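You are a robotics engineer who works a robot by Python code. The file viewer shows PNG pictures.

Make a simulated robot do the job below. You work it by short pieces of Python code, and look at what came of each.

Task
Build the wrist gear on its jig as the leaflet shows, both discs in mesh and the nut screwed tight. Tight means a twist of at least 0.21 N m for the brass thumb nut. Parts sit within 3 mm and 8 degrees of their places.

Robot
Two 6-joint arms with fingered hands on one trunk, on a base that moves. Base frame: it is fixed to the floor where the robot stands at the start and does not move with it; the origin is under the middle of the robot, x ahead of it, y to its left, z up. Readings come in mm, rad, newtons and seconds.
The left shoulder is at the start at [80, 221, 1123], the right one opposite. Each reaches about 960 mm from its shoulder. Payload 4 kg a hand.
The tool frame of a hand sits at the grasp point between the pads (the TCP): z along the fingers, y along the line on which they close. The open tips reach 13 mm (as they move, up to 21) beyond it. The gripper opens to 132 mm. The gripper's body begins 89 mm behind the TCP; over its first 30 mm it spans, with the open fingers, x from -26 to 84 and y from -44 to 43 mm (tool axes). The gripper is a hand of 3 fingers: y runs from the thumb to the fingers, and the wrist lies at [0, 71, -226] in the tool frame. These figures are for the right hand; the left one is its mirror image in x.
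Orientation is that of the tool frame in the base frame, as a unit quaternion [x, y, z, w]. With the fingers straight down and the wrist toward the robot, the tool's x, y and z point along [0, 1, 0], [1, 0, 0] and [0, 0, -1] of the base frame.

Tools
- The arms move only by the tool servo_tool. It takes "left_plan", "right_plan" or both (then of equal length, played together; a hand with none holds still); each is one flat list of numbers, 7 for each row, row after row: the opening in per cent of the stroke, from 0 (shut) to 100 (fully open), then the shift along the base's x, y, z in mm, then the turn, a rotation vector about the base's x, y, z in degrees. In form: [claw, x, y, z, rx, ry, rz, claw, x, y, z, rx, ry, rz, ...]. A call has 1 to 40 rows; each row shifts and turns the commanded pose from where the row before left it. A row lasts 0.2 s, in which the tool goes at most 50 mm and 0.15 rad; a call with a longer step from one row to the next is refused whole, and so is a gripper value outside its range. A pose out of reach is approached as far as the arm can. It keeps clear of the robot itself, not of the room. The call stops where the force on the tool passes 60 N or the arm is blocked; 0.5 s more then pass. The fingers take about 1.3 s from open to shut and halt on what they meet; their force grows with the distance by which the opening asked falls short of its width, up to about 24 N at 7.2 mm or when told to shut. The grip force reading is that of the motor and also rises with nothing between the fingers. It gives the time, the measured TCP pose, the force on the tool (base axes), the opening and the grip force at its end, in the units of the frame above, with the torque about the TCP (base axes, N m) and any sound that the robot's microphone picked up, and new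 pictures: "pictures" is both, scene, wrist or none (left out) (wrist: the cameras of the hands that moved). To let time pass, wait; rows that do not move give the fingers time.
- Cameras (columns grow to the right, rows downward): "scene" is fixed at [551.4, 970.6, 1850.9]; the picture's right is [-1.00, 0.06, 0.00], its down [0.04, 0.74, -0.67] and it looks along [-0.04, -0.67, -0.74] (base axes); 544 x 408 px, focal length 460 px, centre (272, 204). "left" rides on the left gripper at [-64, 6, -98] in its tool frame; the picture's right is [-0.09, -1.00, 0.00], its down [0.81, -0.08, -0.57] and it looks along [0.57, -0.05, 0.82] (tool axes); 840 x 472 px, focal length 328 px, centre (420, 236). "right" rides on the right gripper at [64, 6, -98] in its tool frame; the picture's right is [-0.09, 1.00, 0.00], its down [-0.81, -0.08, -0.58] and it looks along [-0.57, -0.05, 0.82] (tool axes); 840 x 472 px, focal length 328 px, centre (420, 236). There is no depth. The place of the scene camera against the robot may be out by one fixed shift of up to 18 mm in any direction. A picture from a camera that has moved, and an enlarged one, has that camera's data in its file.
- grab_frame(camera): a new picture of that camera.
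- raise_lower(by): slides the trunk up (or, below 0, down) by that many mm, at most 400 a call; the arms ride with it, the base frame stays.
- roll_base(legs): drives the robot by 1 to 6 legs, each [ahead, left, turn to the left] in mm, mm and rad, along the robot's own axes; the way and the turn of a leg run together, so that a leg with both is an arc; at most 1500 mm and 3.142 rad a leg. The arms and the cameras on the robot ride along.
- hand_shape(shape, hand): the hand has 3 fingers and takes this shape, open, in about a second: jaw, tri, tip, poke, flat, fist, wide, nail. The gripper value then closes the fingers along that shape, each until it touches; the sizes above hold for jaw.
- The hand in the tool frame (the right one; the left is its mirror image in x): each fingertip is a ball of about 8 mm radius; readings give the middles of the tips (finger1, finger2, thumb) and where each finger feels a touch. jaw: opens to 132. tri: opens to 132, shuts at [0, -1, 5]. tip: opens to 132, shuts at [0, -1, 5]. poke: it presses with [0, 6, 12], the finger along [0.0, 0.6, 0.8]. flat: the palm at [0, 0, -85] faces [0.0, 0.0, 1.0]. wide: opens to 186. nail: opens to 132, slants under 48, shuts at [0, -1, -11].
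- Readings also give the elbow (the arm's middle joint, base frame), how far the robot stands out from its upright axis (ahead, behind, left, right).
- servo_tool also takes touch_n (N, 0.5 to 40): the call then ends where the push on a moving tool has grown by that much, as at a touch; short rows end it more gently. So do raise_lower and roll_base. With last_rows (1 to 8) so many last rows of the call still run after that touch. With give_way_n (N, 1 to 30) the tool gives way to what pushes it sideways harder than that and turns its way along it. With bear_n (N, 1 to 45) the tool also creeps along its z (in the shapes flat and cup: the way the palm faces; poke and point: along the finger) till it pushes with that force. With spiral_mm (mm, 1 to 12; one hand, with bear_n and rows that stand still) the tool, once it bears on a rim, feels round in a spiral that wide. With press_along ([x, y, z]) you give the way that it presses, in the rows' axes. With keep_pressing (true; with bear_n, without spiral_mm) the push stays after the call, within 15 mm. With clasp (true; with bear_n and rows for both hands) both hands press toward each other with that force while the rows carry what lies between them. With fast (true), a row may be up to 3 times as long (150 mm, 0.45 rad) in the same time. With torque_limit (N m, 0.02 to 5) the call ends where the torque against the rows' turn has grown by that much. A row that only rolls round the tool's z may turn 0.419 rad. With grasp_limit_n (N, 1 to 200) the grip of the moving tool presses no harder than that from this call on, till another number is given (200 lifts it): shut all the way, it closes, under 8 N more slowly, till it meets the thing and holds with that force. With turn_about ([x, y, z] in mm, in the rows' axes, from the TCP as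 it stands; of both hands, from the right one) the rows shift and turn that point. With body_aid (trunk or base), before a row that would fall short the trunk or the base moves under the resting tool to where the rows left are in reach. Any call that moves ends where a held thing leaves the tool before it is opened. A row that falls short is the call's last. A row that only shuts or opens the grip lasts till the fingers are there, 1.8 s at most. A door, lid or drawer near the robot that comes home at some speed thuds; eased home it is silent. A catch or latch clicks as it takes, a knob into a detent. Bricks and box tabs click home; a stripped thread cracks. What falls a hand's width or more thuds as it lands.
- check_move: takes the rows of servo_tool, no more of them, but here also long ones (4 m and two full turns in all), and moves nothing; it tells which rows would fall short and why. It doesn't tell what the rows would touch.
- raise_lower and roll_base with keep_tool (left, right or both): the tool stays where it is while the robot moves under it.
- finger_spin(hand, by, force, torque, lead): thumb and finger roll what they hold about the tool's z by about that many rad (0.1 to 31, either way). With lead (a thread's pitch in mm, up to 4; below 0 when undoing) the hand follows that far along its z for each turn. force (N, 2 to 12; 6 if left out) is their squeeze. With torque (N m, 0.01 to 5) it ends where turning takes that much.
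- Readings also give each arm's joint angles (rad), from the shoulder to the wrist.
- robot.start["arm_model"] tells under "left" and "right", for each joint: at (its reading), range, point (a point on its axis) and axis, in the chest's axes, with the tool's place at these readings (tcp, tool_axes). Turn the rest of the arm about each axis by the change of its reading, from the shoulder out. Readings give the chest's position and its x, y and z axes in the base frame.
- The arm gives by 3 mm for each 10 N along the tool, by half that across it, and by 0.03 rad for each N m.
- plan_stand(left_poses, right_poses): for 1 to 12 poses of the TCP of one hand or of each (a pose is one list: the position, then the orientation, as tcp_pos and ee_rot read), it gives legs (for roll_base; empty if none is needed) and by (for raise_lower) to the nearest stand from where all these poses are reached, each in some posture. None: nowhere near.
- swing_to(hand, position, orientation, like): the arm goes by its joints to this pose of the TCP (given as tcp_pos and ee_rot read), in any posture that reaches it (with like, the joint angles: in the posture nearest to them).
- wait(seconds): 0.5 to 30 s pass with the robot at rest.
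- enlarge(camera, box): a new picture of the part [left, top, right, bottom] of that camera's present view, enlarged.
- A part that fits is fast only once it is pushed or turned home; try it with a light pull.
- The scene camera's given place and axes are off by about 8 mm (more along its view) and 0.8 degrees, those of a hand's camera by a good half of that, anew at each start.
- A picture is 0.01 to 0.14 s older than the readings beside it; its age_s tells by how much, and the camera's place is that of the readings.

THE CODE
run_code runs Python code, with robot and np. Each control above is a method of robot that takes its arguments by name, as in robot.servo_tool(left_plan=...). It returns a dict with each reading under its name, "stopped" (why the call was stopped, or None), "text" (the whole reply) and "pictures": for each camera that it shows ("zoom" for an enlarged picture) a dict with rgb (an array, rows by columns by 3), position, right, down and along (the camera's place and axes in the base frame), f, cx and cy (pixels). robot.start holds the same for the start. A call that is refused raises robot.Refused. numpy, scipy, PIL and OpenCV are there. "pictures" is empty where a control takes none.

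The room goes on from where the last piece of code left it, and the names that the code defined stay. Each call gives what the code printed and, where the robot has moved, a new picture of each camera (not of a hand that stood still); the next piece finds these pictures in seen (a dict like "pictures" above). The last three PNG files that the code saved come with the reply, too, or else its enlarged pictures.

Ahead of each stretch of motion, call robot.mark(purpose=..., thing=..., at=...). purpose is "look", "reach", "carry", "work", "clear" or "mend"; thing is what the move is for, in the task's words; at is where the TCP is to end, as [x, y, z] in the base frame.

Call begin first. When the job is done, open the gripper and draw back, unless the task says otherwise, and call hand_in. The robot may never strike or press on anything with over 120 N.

Request:
begin()

```text
The code runs in /workdir/runs/start0.
time: 0.0
left_tcp_pos: [687.6, 443.6, 577.8]
left_ee_rot: [0.685, 0.686, 0.224, 0.104]
left_contact_force: [-0.8, 0.5, 0.7]
left_ft_torque: [0.02, 0.01, -0.01]
left_opening: 131.9
left_grasp_force: 0.1
left_shape: jaw
left_fingertips: [[-12.1, 74.6, 5.1], [11.8, 73.9, 4.5], [-0.1, -76.0, 3.3]]
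left_joint angles: [0.311, 0.637, 0.0, 0.944, -0.218, -1.752, -0.272]
left_elbow: [324.4, 297.4, 844.7]
right_tcp_pos: [260.7, -219.6, 1171.0]
right_ee_rot: [0.707, 0.707, 0.0, 0.0]
right_contact_force: [-0.4, 0.0, 0.5]
right_ft_torque: [-0.01, 0.02, 0.01]
right_opening: 131.6
right_grasp_force: 0.0
right_shape: jaw
right_fingertips: [[11.6, 74.0, 5.1], [-12.1, 74.0, 4.2], [1.0, -74.9, 4.6]]
right_joint angles: [-0.007, 1.353, 0.0, 2.279, -0.005, 1.957, 0.003]
right_elbow: [451.5, -215.9, 1077.3]
trunk travel left (down, up): [-375.0, 465.0]
robot x, y, heading: [-1.5, 0.7, 0.0]
stands out: [769.0, 290.0, 465.0, 292.0]
chest position: [4.3, -0.2, 1123.0]
chest axes: [[1.0, 0.0, -0.0032], [0.0, 1.0, -0.0005], [0.0032, 0.0005, 1.0]]
at 0 s; pictures: scene, right, left
```

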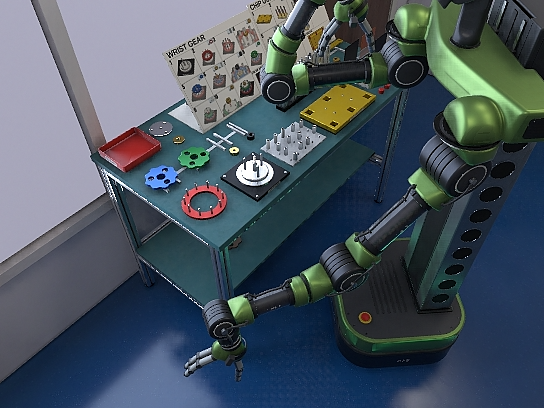

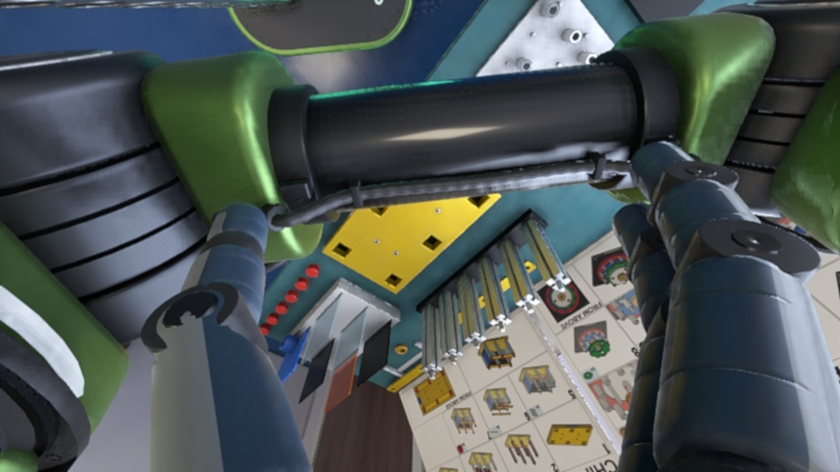

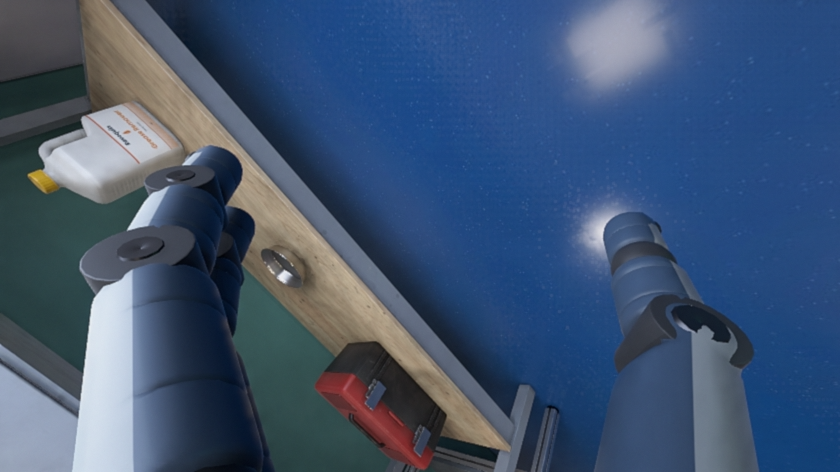

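```python
from PIL import Image
import cv2, json
def save(p,name): Image.fromarray(p['rgb']).save(name)
r=robot.enlarge(camera='scene',box=[160,20,280,135]); Z1=r['pictures']['zoom']; save(Z1,'z1.png')
print({k:v for k,v in Z1.items() if k!='rgb'},Z1['rgb'].shape)
r=robot.enlarge(camera='scene',box=[95,105,215,195]); Z2=r['pictures']['zoom']; save(Z2,'z2.png')
r=robot.enlarge(camera='scene',box=[175,115,305,225]); Z3=r['pictures']['zoom']; save(Z3,'z3.png')
print(robot.start.keys()); print(robot.start['arm_model'])
print({k:v for k,v in robot.start['pictures']['scene'].items() if k!='rgb'})
```

```text
{'position': array([ 551.4,  970.6, 1850.9]), 'right': array([-0.9983,  0.0581,  0.    ]), 'down': array([ 0.0429,  0.7384, -0.673 ]), 'along': array([-0.0391, -0.6719, -0.7396]), 'f': 1633.2, 'cx': 456.5, 'cy': 652.8, 'age_s': 0.09} (408, 544, 3)
dict_keys(['stopped', 'text', 'time', 'left_tcp_pos', 'left_ee_rot', 'left_contact_force', 'left_ft_torque', 'left_opening', 'left_grasp_force', 'left_shape', 'left_fingertips', 'left_joint angles', 'left_elbow', 'right_tcp_pos', 'right_ee_rot', 'right_contact_force', 'right_ft_torque', 'right_opening', 'right_grasp_force', 'right_shape', 'right_fingertips', 'right_joint angles', 'right_elbow', 'trunk travel left (down, up)', 'robot x, y, heading', 'stands out', 'chest position', 'chest axes', 'pictures', 'arm_model'])
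{'left': {'at': [0.31032, 0.63757, 0.0, 0.94422, -0.21834, -1.75161, -0.27262], 'range': [[-1.8675, 1.8675], [-1.15192, 2.16421], [0.0, 0.0], [0.03491, 2.56563], [-2.86234, 2.86234], [-2.00713, 2.00713], [-3.00197, 3.00197]], 'point': [[76.0, 220.2, 104.1], [76.4, 220.3, 0.5], [140.4, 240.8, -89.7], [318.9, 297.9, -277.4], [423.6, 331.4, -313.8], [645.0, 402.4, -310.5], [629.4, 413.1, -377.9]], 'axis': [[-0.0032, -0.0005, 1.0], [0.3053, -0.9522, 0.0005], [0.0, 0.0, 0.0], [0.3053, -0.9522, 0.0005], [-0.9521, -0.3053, -0.0142], [0.3011, -0.9288, -0.2161], [0.2231, -0.1517, 0.9629]], 'slides': [False, False, False, False, False, False, False], 'tcp': [684.8, 442.4, -540.1], 'tool_axes': [[-0.0403, 0.9855, 0.1646], [0.8895, -0.0397, 0.4552], [0.4552, 0.1648, -0.875]]}, 'right': {'at': [-0.00698, 1.35193, 0.0, 2.27957, -0.00489, 1.95582, 0.00367], 'range': [[-1.8675, 1.8675], [-1.15192, 2.16421], [0.0, 0.0], [0.03491, 2.56563], [-2.86234, 2.86234], [-2.00713, 2.00713], [-3.00197, 3.00197]], 'point': [[76.0, -221.4, 103.9], [76.4, -221.4, 0.3], [186.3, -220.6, -23.8], [450.8, -218.7, -42.9], [432.4, -218.9, 71.5], [322.3, -219.8, 276.4], [277.6, -219.8, 222.5]], 'axis': [[0.0032, 0.0005, -1.0], [0.007, -1.0, -0.0005], [0.0, 0.0, 0.0], [0.007, -1.0, -0.0005], [-0.4734, -0.0037, 0.8809], [0.0027, -1.0, -0.0028], [-0.6386, 0.0004, -0.7696]], 'slides': [False, False, False, False, False, False, False], 'tcp': [252.9, -219.7, 50.4], 'tool_axes': [[0.0001, 1.0, 0.0005], [1.0, -0.0001, 0.0055], [0.0055, 0.0005, -1.0]]}}
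{'position': array([ 551.4,  970.6, 1850.9]), 'right': array([-0.9983,  0.0581,  0.    ]), 'down': array([ 0.0429,  0.7384, -0.673 ]), 'along': array([-0.0391, -0.6719, -0.7396]), 'f': 460.3, 'cx': 272.0, 'cy': 204.0, 'age_s': 0.09}
at 0 s; pictures: z1.png, z2.png, z3.png
```

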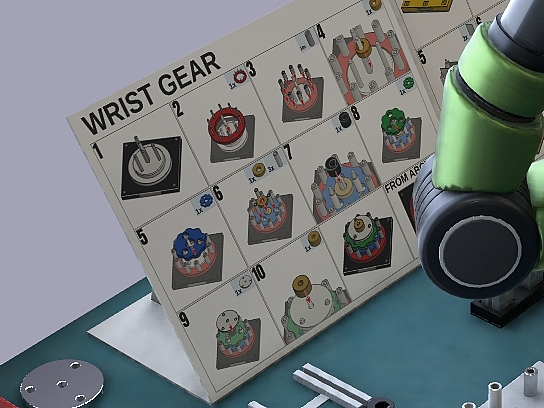

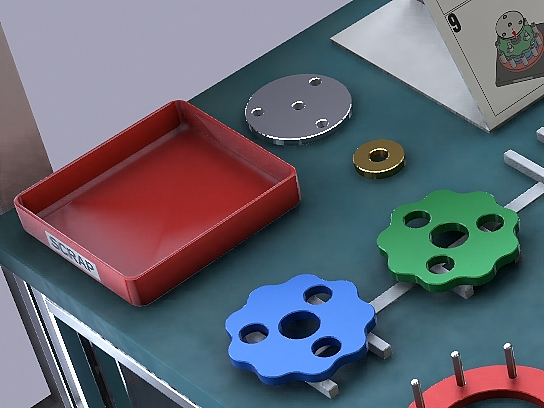

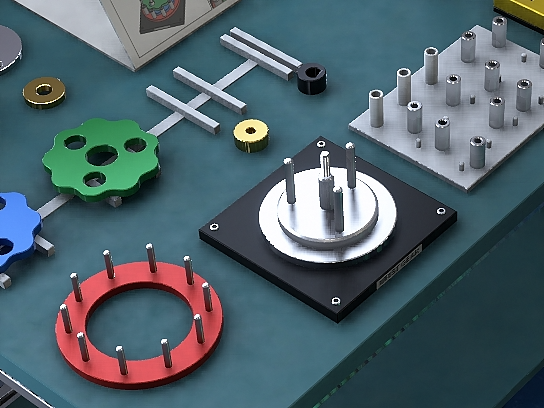

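```python
def zoom(cam,box,name,scale=2):
    r=robot.enlarge(camera=cam,box=box); Z=r['pictures']['zoom']
    im=Image.fromarray(Z['rgb'])
    if scale!=1: im=im.resize((int(im.width*scale),int(im.height*scale)),Image.LANCZOS)
    im.save(name); return Z
zoom('scene',[170,45,230,90],'z1.png')
zoom('scene',[210,20,270,65],'z2.png')
zoom('scene',[185,65,275,135],'z3.png')
```

```text
at 0 s; pictures: z1.png, z2.png, z3.png
```

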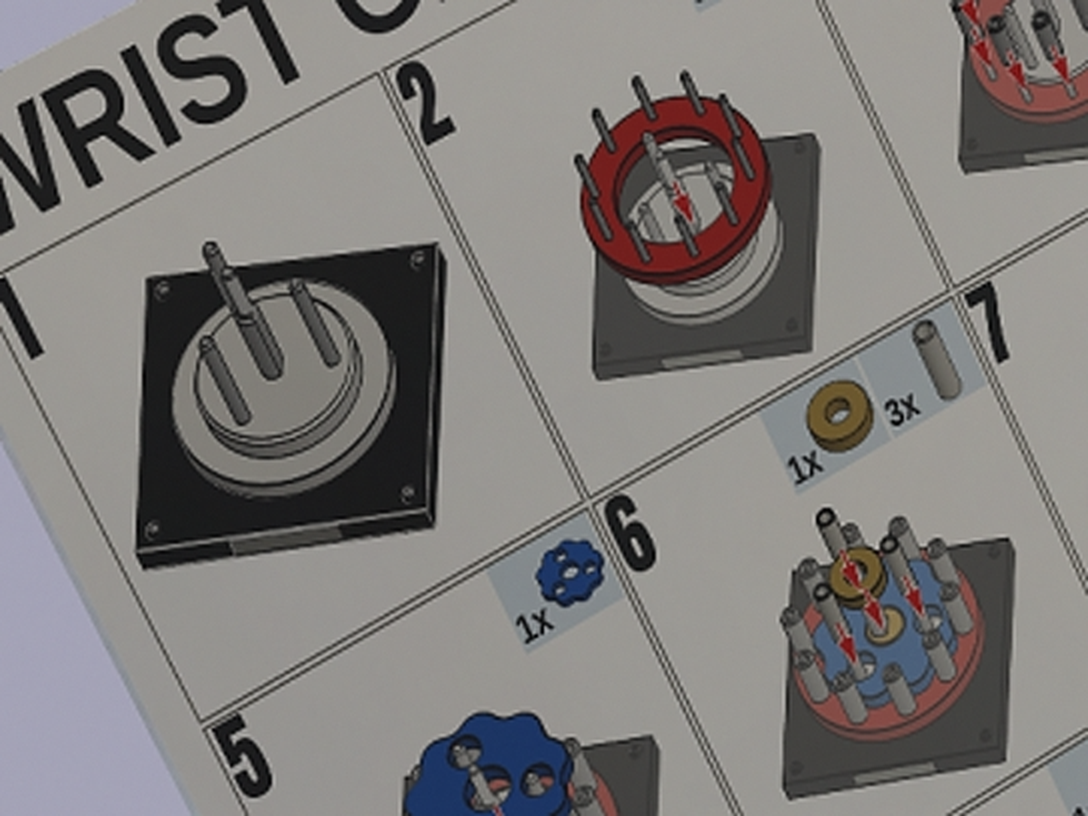

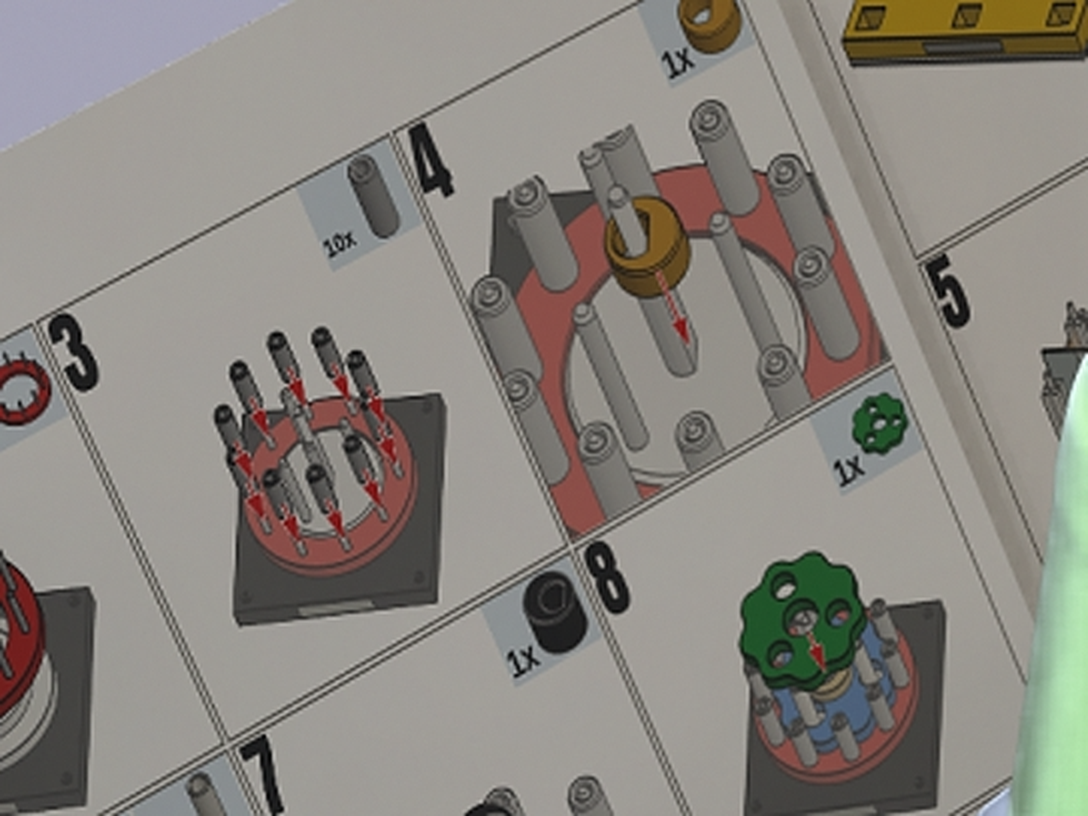

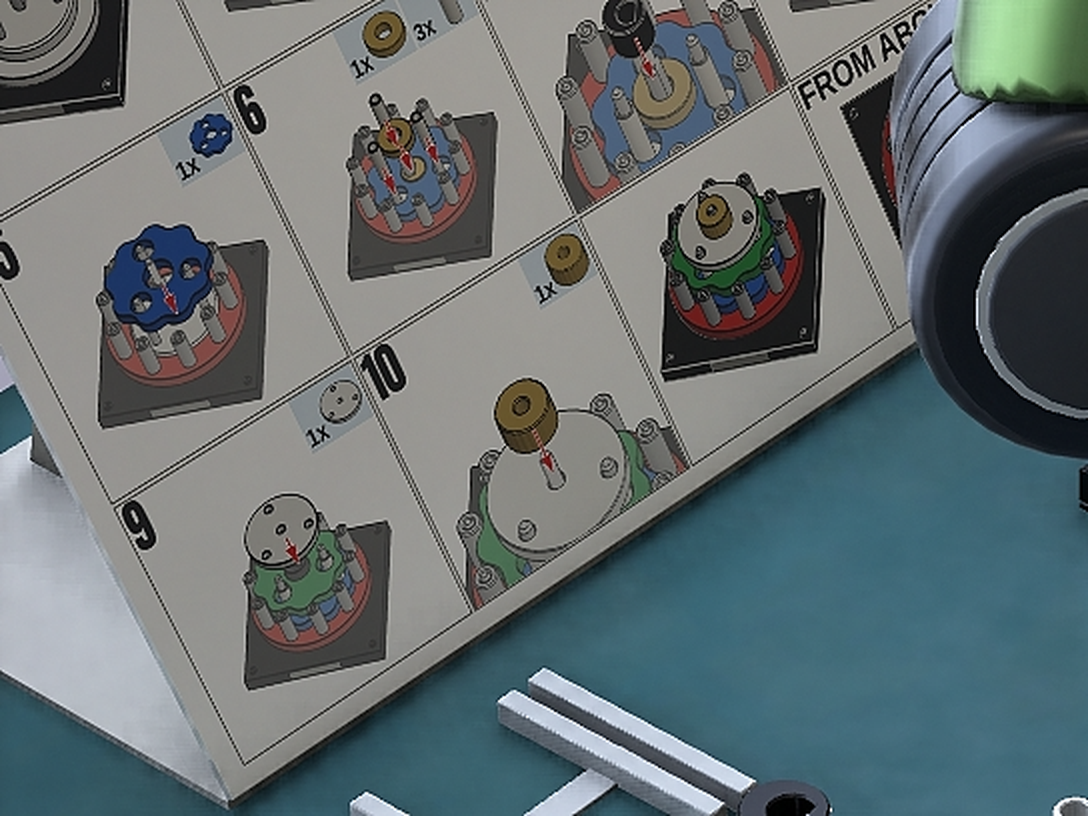

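```python
zoom('scene',[250,110,330,170],'z1.png')
zoom('scene',[200,110,280,170],'z2.png')
zoom('scene',[215,145,295,205],'z3.png')
```

```text
at 0 s; pictures: z1.png, z2.png, z3.png
```

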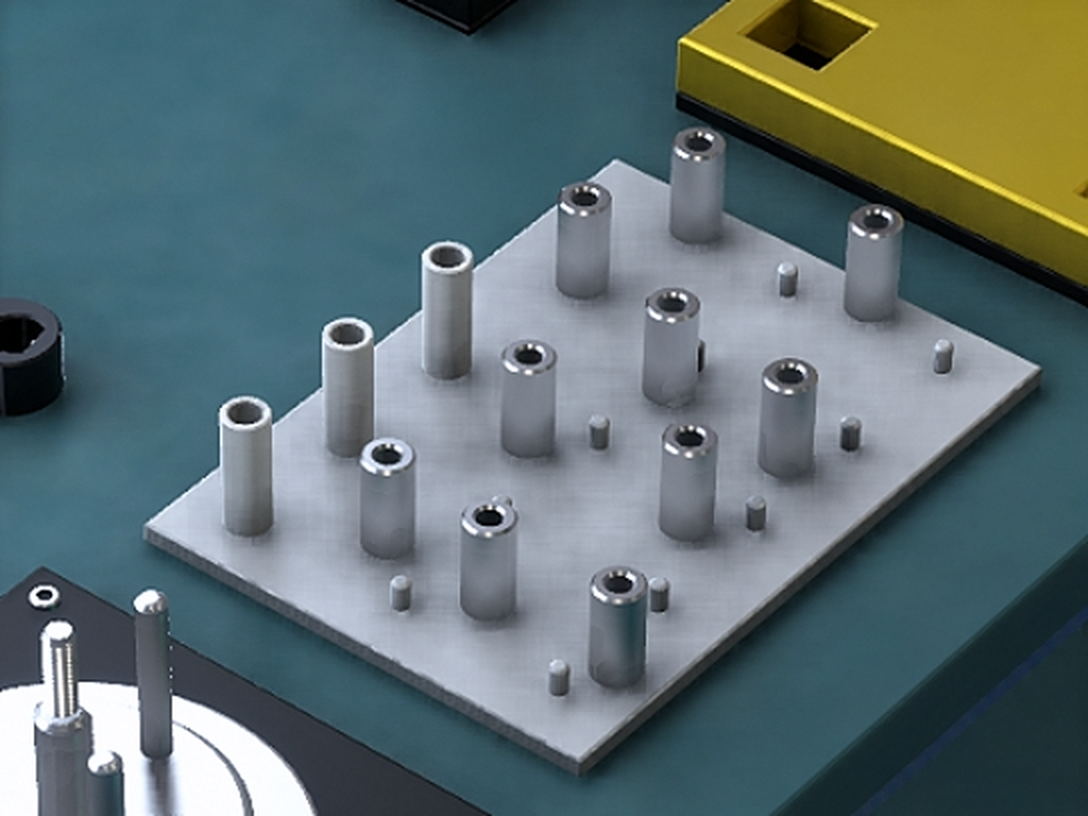

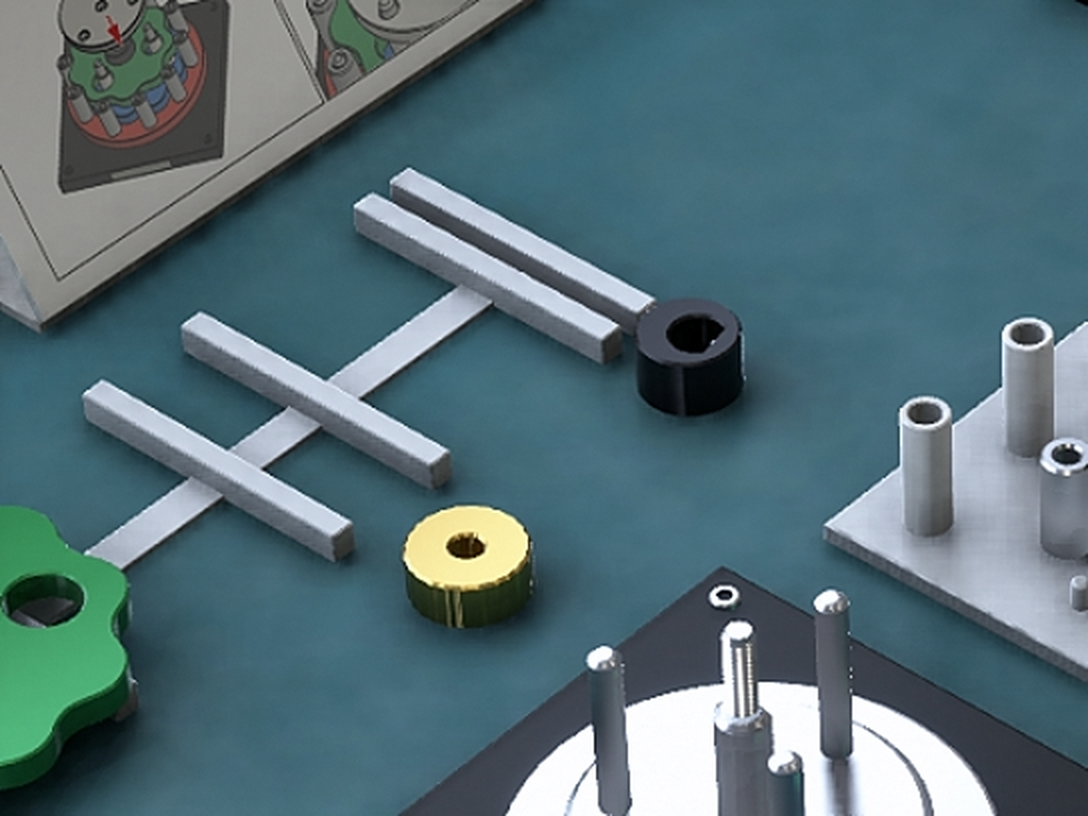

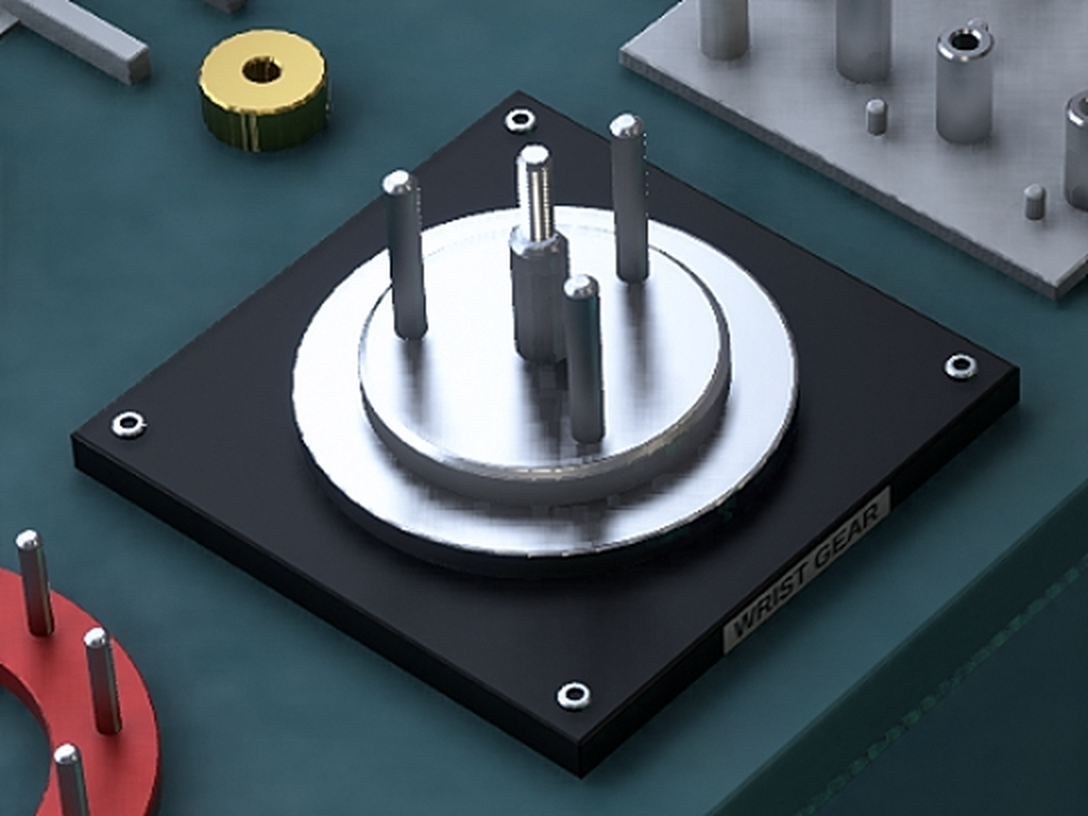

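```python
zoom('scene',[290,20,410,110],'z1.png')
zoom('right',[330,290,470,420],'z2.png',1)
zoom('scene',[130,140,250,230],'z3.png')
```

```text
at 0 s; pictures: z1.png, z2.png, z3.png
```

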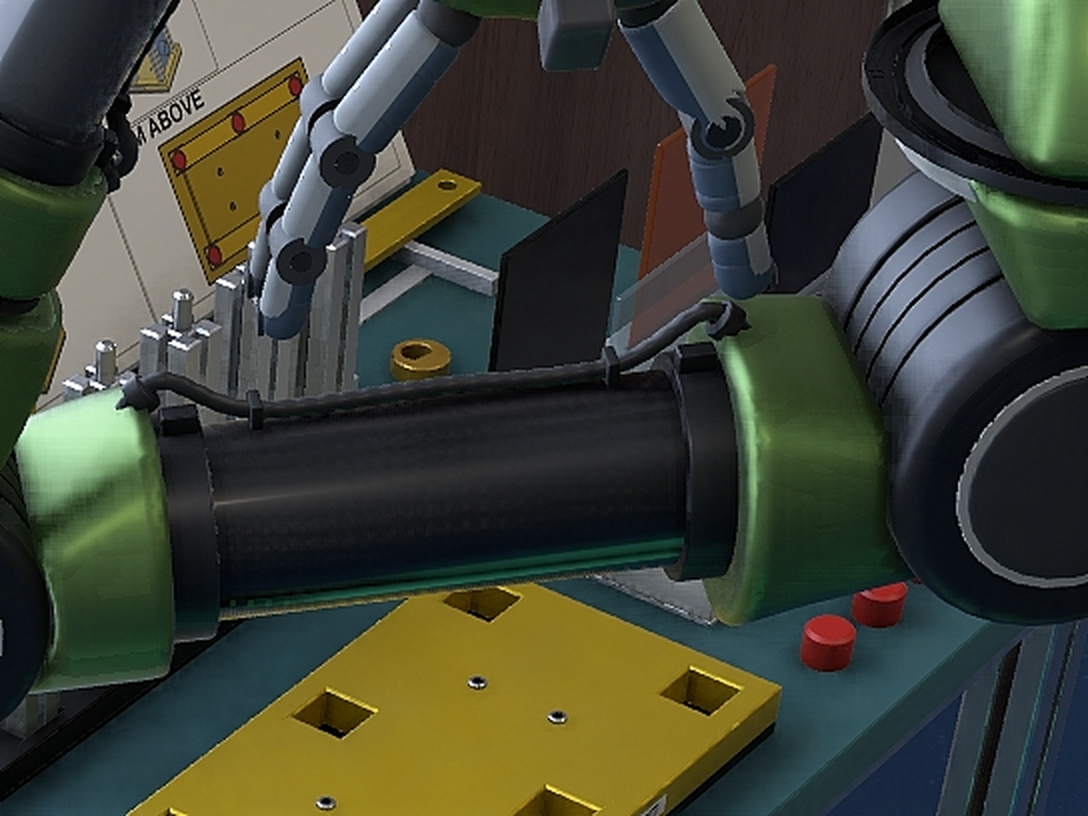

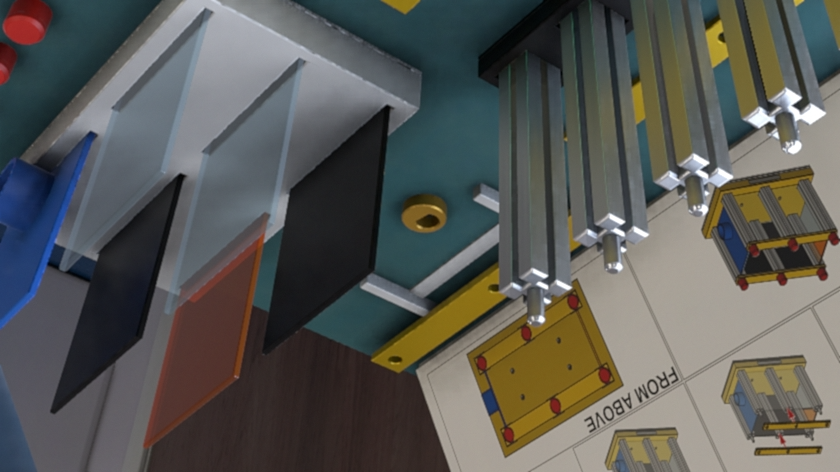

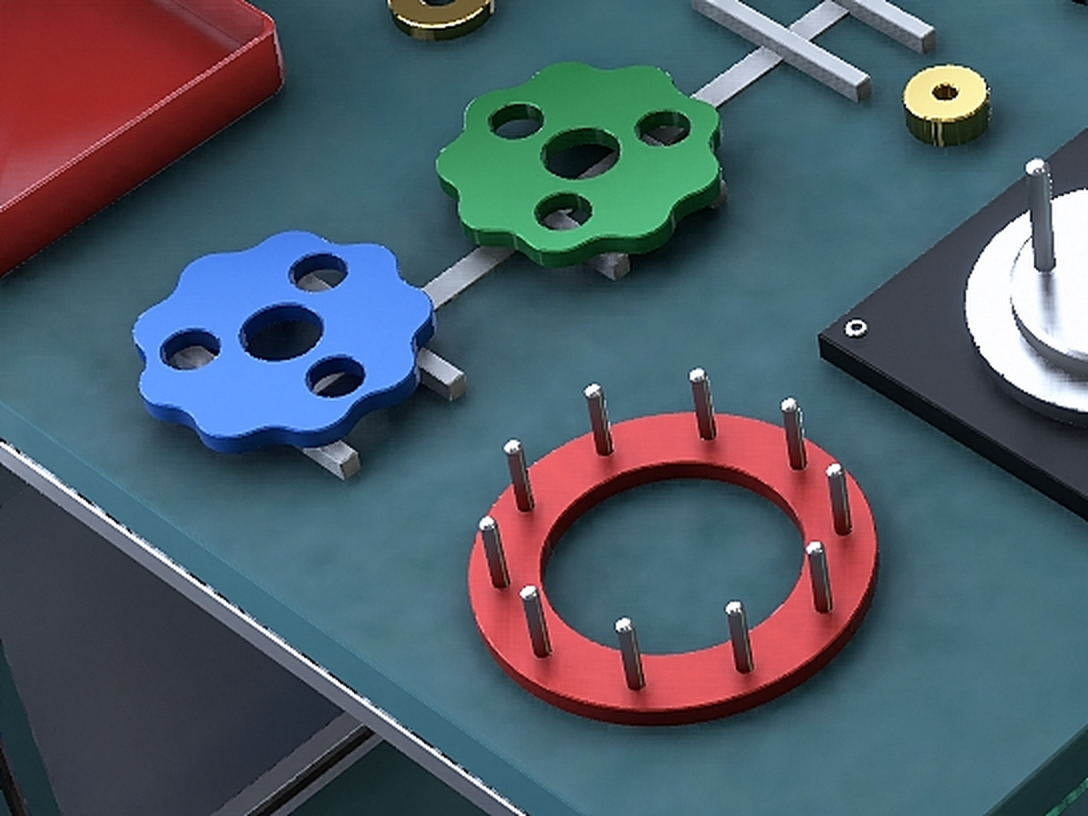

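```python
from scipy.spatial.transform import Rotation as Rot
np.set_printoptions(precision=2,suppress=True,linewidth=160)
def ray(P,u,v):
    d=np.array(P['right'])*(u-P['cx'])/P['f']+np.array(P['down'])*(v-P['cy'])/P['f']+np.array(P['along'])
    return np.array(P['position'],float),d/np.linalg.norm(d)
def hit(P,u,v,z):
    o,d=ray(P,u,v); return o+d*(z-o[2])/d[2]
def proj(P,X):
    X=np.atleast_2d(X)-np.array(P['position']); z=X@np.array(P['along'])
    return np.stack([P['cx']+P['f']*(X@np.array(P['right']))/z,P['cy']+P['f']*(X@np.array(P['down']))/z],-1)
def tri(rays):
    A=np.zeros((3,3));b=np.zeros(3)
    for o,d in rays:
        M=np.eye(3)-np.outer(d,d);A+=M;b+=M@o
    X=np.linalg.solve(A,b)
    return X,[float(np.linalg.norm(np.cross(X-o,d))) for o,d in rays]
Zs=zoom('scene',[290,20,410,110],'z1.png'); Zr=zoom('right',[330,290,470,420],'z2.png',1)
print('cam',tri([ray(Zs,420/2,355/2),ray(Zr,424,216)]))
print('yel hole',tri([ray(Zs,449/2,186/2),ray(Zr,395,360)]))
Zr2=zoom('right',[310,180,510,300],'z3.png',1)
Zs2=zoom('scene',[290,70,390,145],'z1.png')
Zr3=zoom('right',[460,0,640,100],'z2.png',1)
```

```text
cam (array([ 166.56, -801.73,  804.02]), [5.204787133863701, 5.204787133863597])
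yel hole (array([   97.23, -1108.39,   722.7 ]), [4.380484796945074, 4.380484796944933])
at 0 s; pictures: z3.png, z1.png, z2.png
```

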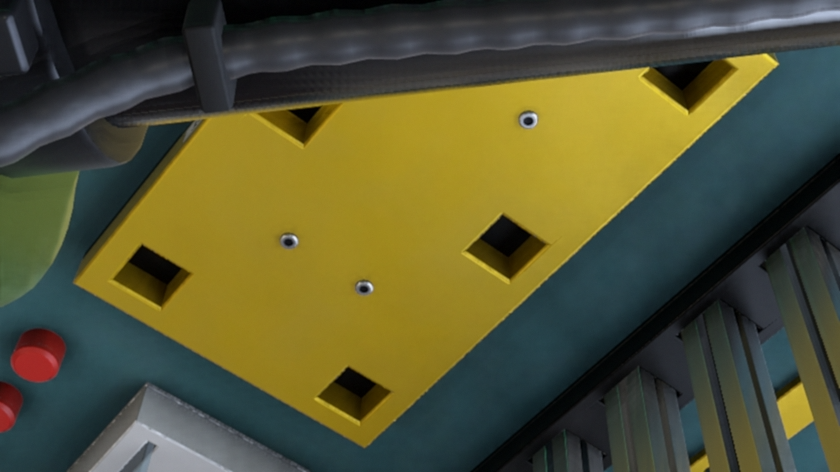

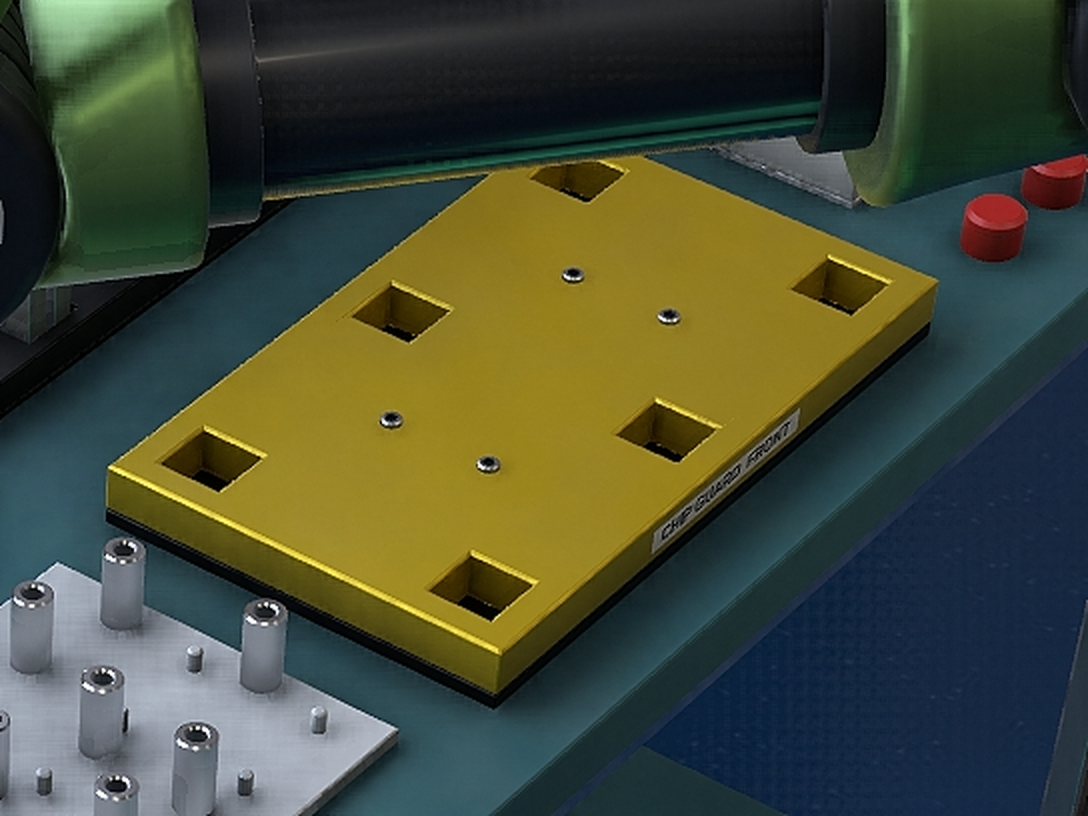

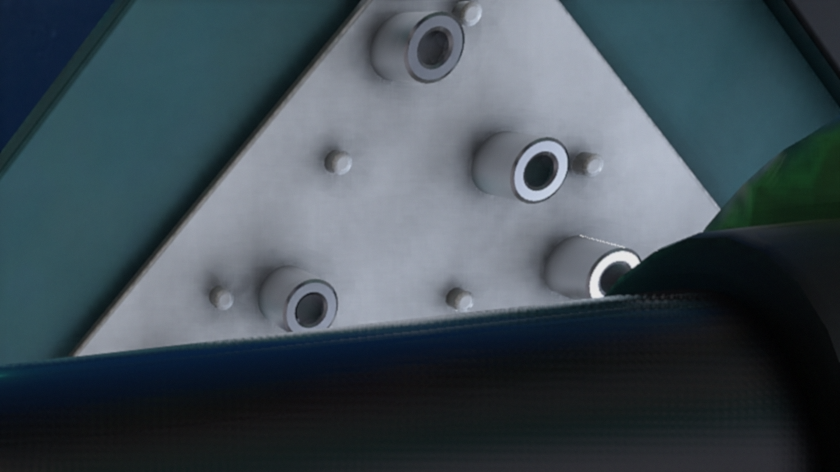

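```python
pairs=[((573,274),(364,287)),((668,316),(289,241)),((391,419),(528,119)),((937,281),(76,283)),((994,213),(35,360)),((108,466),(778,63))]
for a,b in pairs: print(tri([ray(Zs2,a[0]/2,a[1]/2),ray(Zr2,*b)]))
S=robot.start['pictures']['scene']
for z in [770,790]:
  print(z)
  for n,(u,v) in dict(corner_l=(91,157),corner_f=(222,247),front2=(400,92),jig=(255,175),ring=(204,203),blue=(161,179),green=(194,159),cap=(161,129),spacer=(179,141),nut=(235,152),black=(249,136),rack=(294,145),orange=(336,60)).items():
    print(n,hit(S,u,v,z))
```

```text
(array([ 196.02, -490.93,  837.45]), [1.9995706193425005, 1.9995706193426326])
(array([ 168.27, -462.49,  839.05]), [1.5225781247278025, 1.5225781247277361])
(array([ 270.16, -417.62,  832.37]), [1.4033103219061274, 1.4033103219061367])
(array([  74.36, -473.62,  841.9 ]), [0.10650696308306222, 0.10650696308314511])
(array([  44.92, -514.67,  841.02]), [0.18160001186905808, 0.18160001186901825])
(array([ 367.86, -405.16,  826.2 ]), [1.0331484732143343, 1.0331484732145049])
770
corner_l [1113.81 -270.22  770.  ]
corner_f [650.2  149.99 770.  ]
front2 [ -62.67 -597.52  770.  ]
jig [ 543.75 -146.53  770.  ]
ring [709.97 -28.22 770.  ]
blue [ 857.82 -145.61  770.  ]
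green [ 753.32 -238.84  770.  ]
cap [ 885.39 -412.77  770.  ]
spacer [ 813.04 -339.36  770.  ]
nut [ 610.53 -267.35  770.  ]
black [ 558.9  -352.94  770.  ]
rack [ 398.68 -293.    770.  ]
orange [ 160.51 -857.58  770.  ]
790
corner_l [1103.41 -247.27  790.  ]
corner_f [648.37 165.17 790.  ]
front2 [ -51.31 -568.5   790.  ]
jig [ 543.89 -125.86  790.  ]
ring [707.03  -9.74 790.  ]
blue [ 852.15 -124.96  790.  ]
green [ 749.59 -216.46  790.  ]
cap [ 879.21 -387.18  790.  ]
spacer [ 808.19 -315.12  790.  ]
nut [ 609.43 -244.45  790.  ]
black [ 558.77 -328.45  790.  ]
rack [ 401.5  -269.62  790.  ]
orange [ 167.75 -823.75  790.  ]
at 0 s; pictures: none, as the robot has not moved
```

```python
zoom('right',[510,240,650,365],'z1.png',1)
zoom('right',[530,265,600,330],'z2.png',1)
zoom('scene',[215,45,275,100],'z3.png',2)
```

```text
at 0 s; pictures: z1.png, z2.png, z3.png
```

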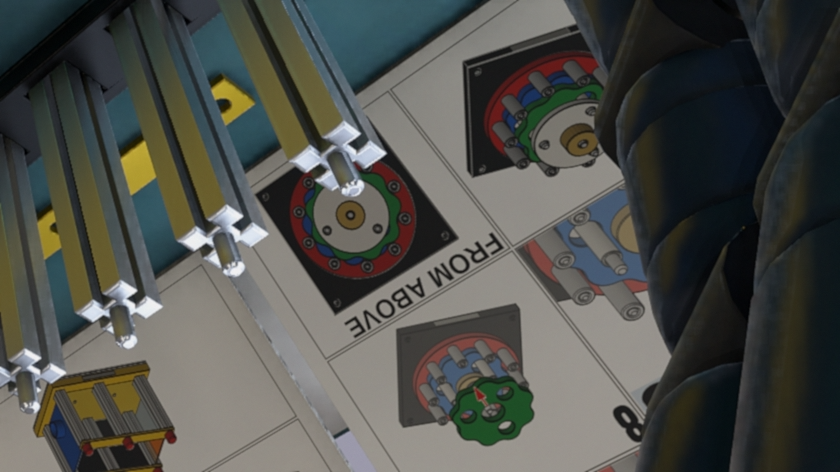

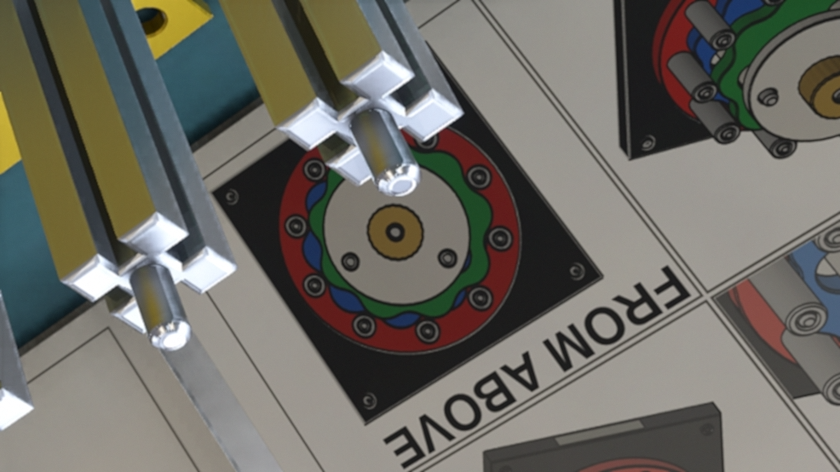

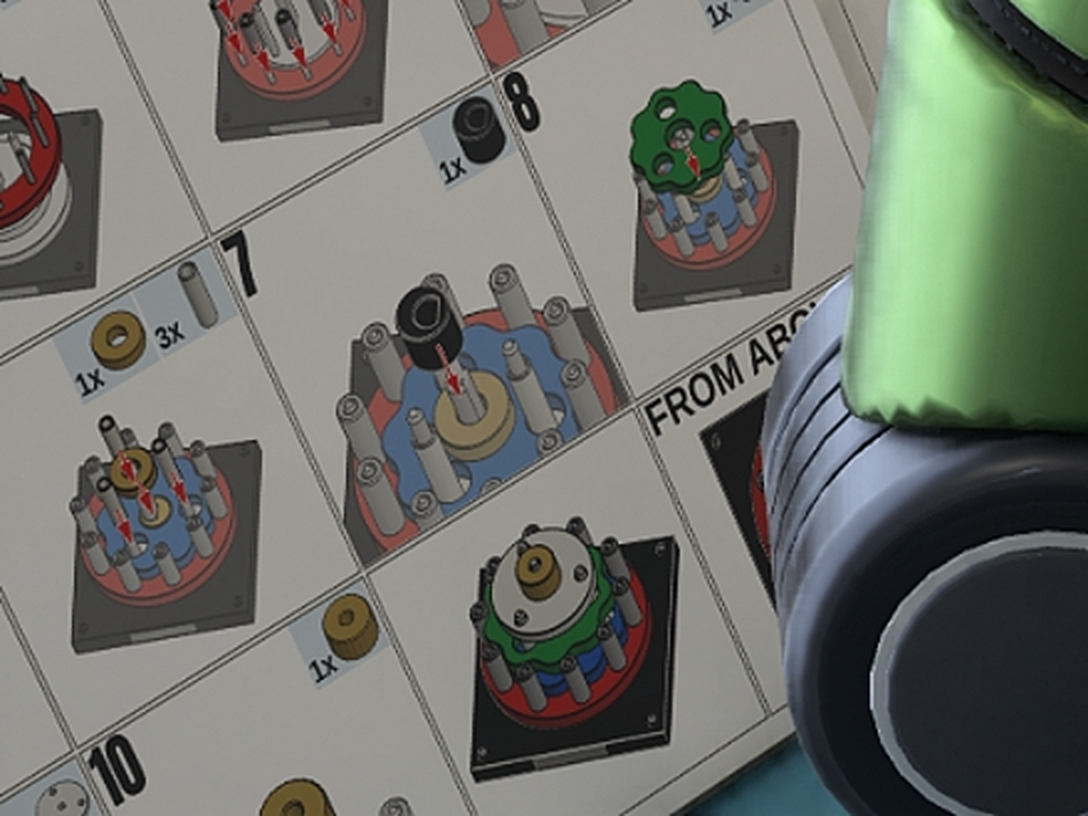

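```python
ZT=812.
Zj=zoom('scene',[215,145,295,205],'z1.png')
Zk=zoom('scene',[250,110,330,170],'z2.png')
Zring=zoom('scene',[168,175,240,229],'z3.png')
def H(P,u,v,z,s=2): return hit(P,u/s,v/s,z)
def height(P,top,bot,zb,s=2):
    B=H(P,*bot,zb,s); o,d=ray(P,top[0]/s,top[1]/s)
    t=((B[:2]-o[:2])@d[:2])/(d[:2]@d[:2]); return B,(o+t*d)[2]-zb
print('plate',height(Zj,(580,742),(581,778),ZT))
zp=ZT+10
c=[H(Zj,*p,zp) for p in [(580,740),(1019,368),(518,91),(71,432)]]
print(np.array(c),[np.linalg.norm(c[i]-c[i-1]) for i in range(4)],np.mean(c,0))
e=(c[0]-c[1])+(c[3]-c[2]); print('ang',np.degrees(np.arctan2(e[1],e[0])))
for nm,a,b,z in [('disc',(293,385),(798,378),ZT+18),('boss',(360,352),(730,348),ZT+26),('pin',(394,330),(427,328),ZT+26),('shaft',(514,330),(569,328),ZT+36),('thr',(520,190),(552,190),ZT+80)]:
    A,B=H(Zj,*a,z),H(Zj,*b,z); print(nm,(A+B)/2,np.linalg.norm(A-B))
for t,b in [((399,181),(411,331)),((626,124),(633,274)),((582,285),(589,435)),((535,154),(543,349)),((539,238),(543,349))]:
    print(height(Zj,t,b,ZT+26))
print('roller',height(Zk,(619,582),(617,671),ZT+4),np.linalg.norm(H(Zk,591,582,ZT+32)-H(Zk,648,582,ZT+32)))
print('sleeve',height(Zk,(245,412),(248,521),ZT+4),np.linalg.norm(H(Zk,220,412,ZT+38)-H(Zk,272,412,ZT+38)))
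print('peg',height(Zk,(559,665),(559,690),ZT+4))
```

```text
plate (array([539.7 ,  16.84, 812.  ]), np.float64(11.91507864841492))
[[ 539.61   14.45  822.  ]
 [ 431.19  -99.83  822.  ]
 [ 546.8  -205.8   822.  ]
 [ 655.28  -91.14  822.  ]] [np.float64(156.62447312194826), np.float64(157.524107351331), np.float64(156.83071419030097), np.float64(157.84103438391477)] [543.22 -95.58 822.  ]
ang 46.54852507753702
disc [543.49 -93.41 830.  ] 118.56185394406602
boss [543.33 -95.7  838.  ] 86.61126254004171
pin [ 574.65 -104.67  838.  ] 7.755445291812515
shaft [544.   -92.29 848.  ] 12.793557095766525
thr [544.06 -91.6  892.  ] 7.274313619290898
(array([ 574.55, -103.98,  838.  ]), np.float64(47.24390335587054))
(array([ 521.66, -120.54,  838.  ]), np.float64(47.212761176917866))
(array([534.14, -66.69, 838.  ]), np.float64(47.236574845486984))
(array([543.8 , -96.06, 838.  ]), np.float64(60.92390527463874))
(array([543.8 , -96.06, 838.  ]), np.float64(35.139164734205565))
roller (array([ 407.23, -166.03,  816.  ]), np.float64(28.850313373595327)) 13.790806484490275
sleeve (array([ 494.6 , -227.08,  816.  ]), np.float64(35.31007572440524)) 12.859647309455948
peg (array([ 422.01, -159.99,  816.  ]), np.float64(8.183315492149404))
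at 0 s; pictures: z1.png, z2.png, z3.png
```

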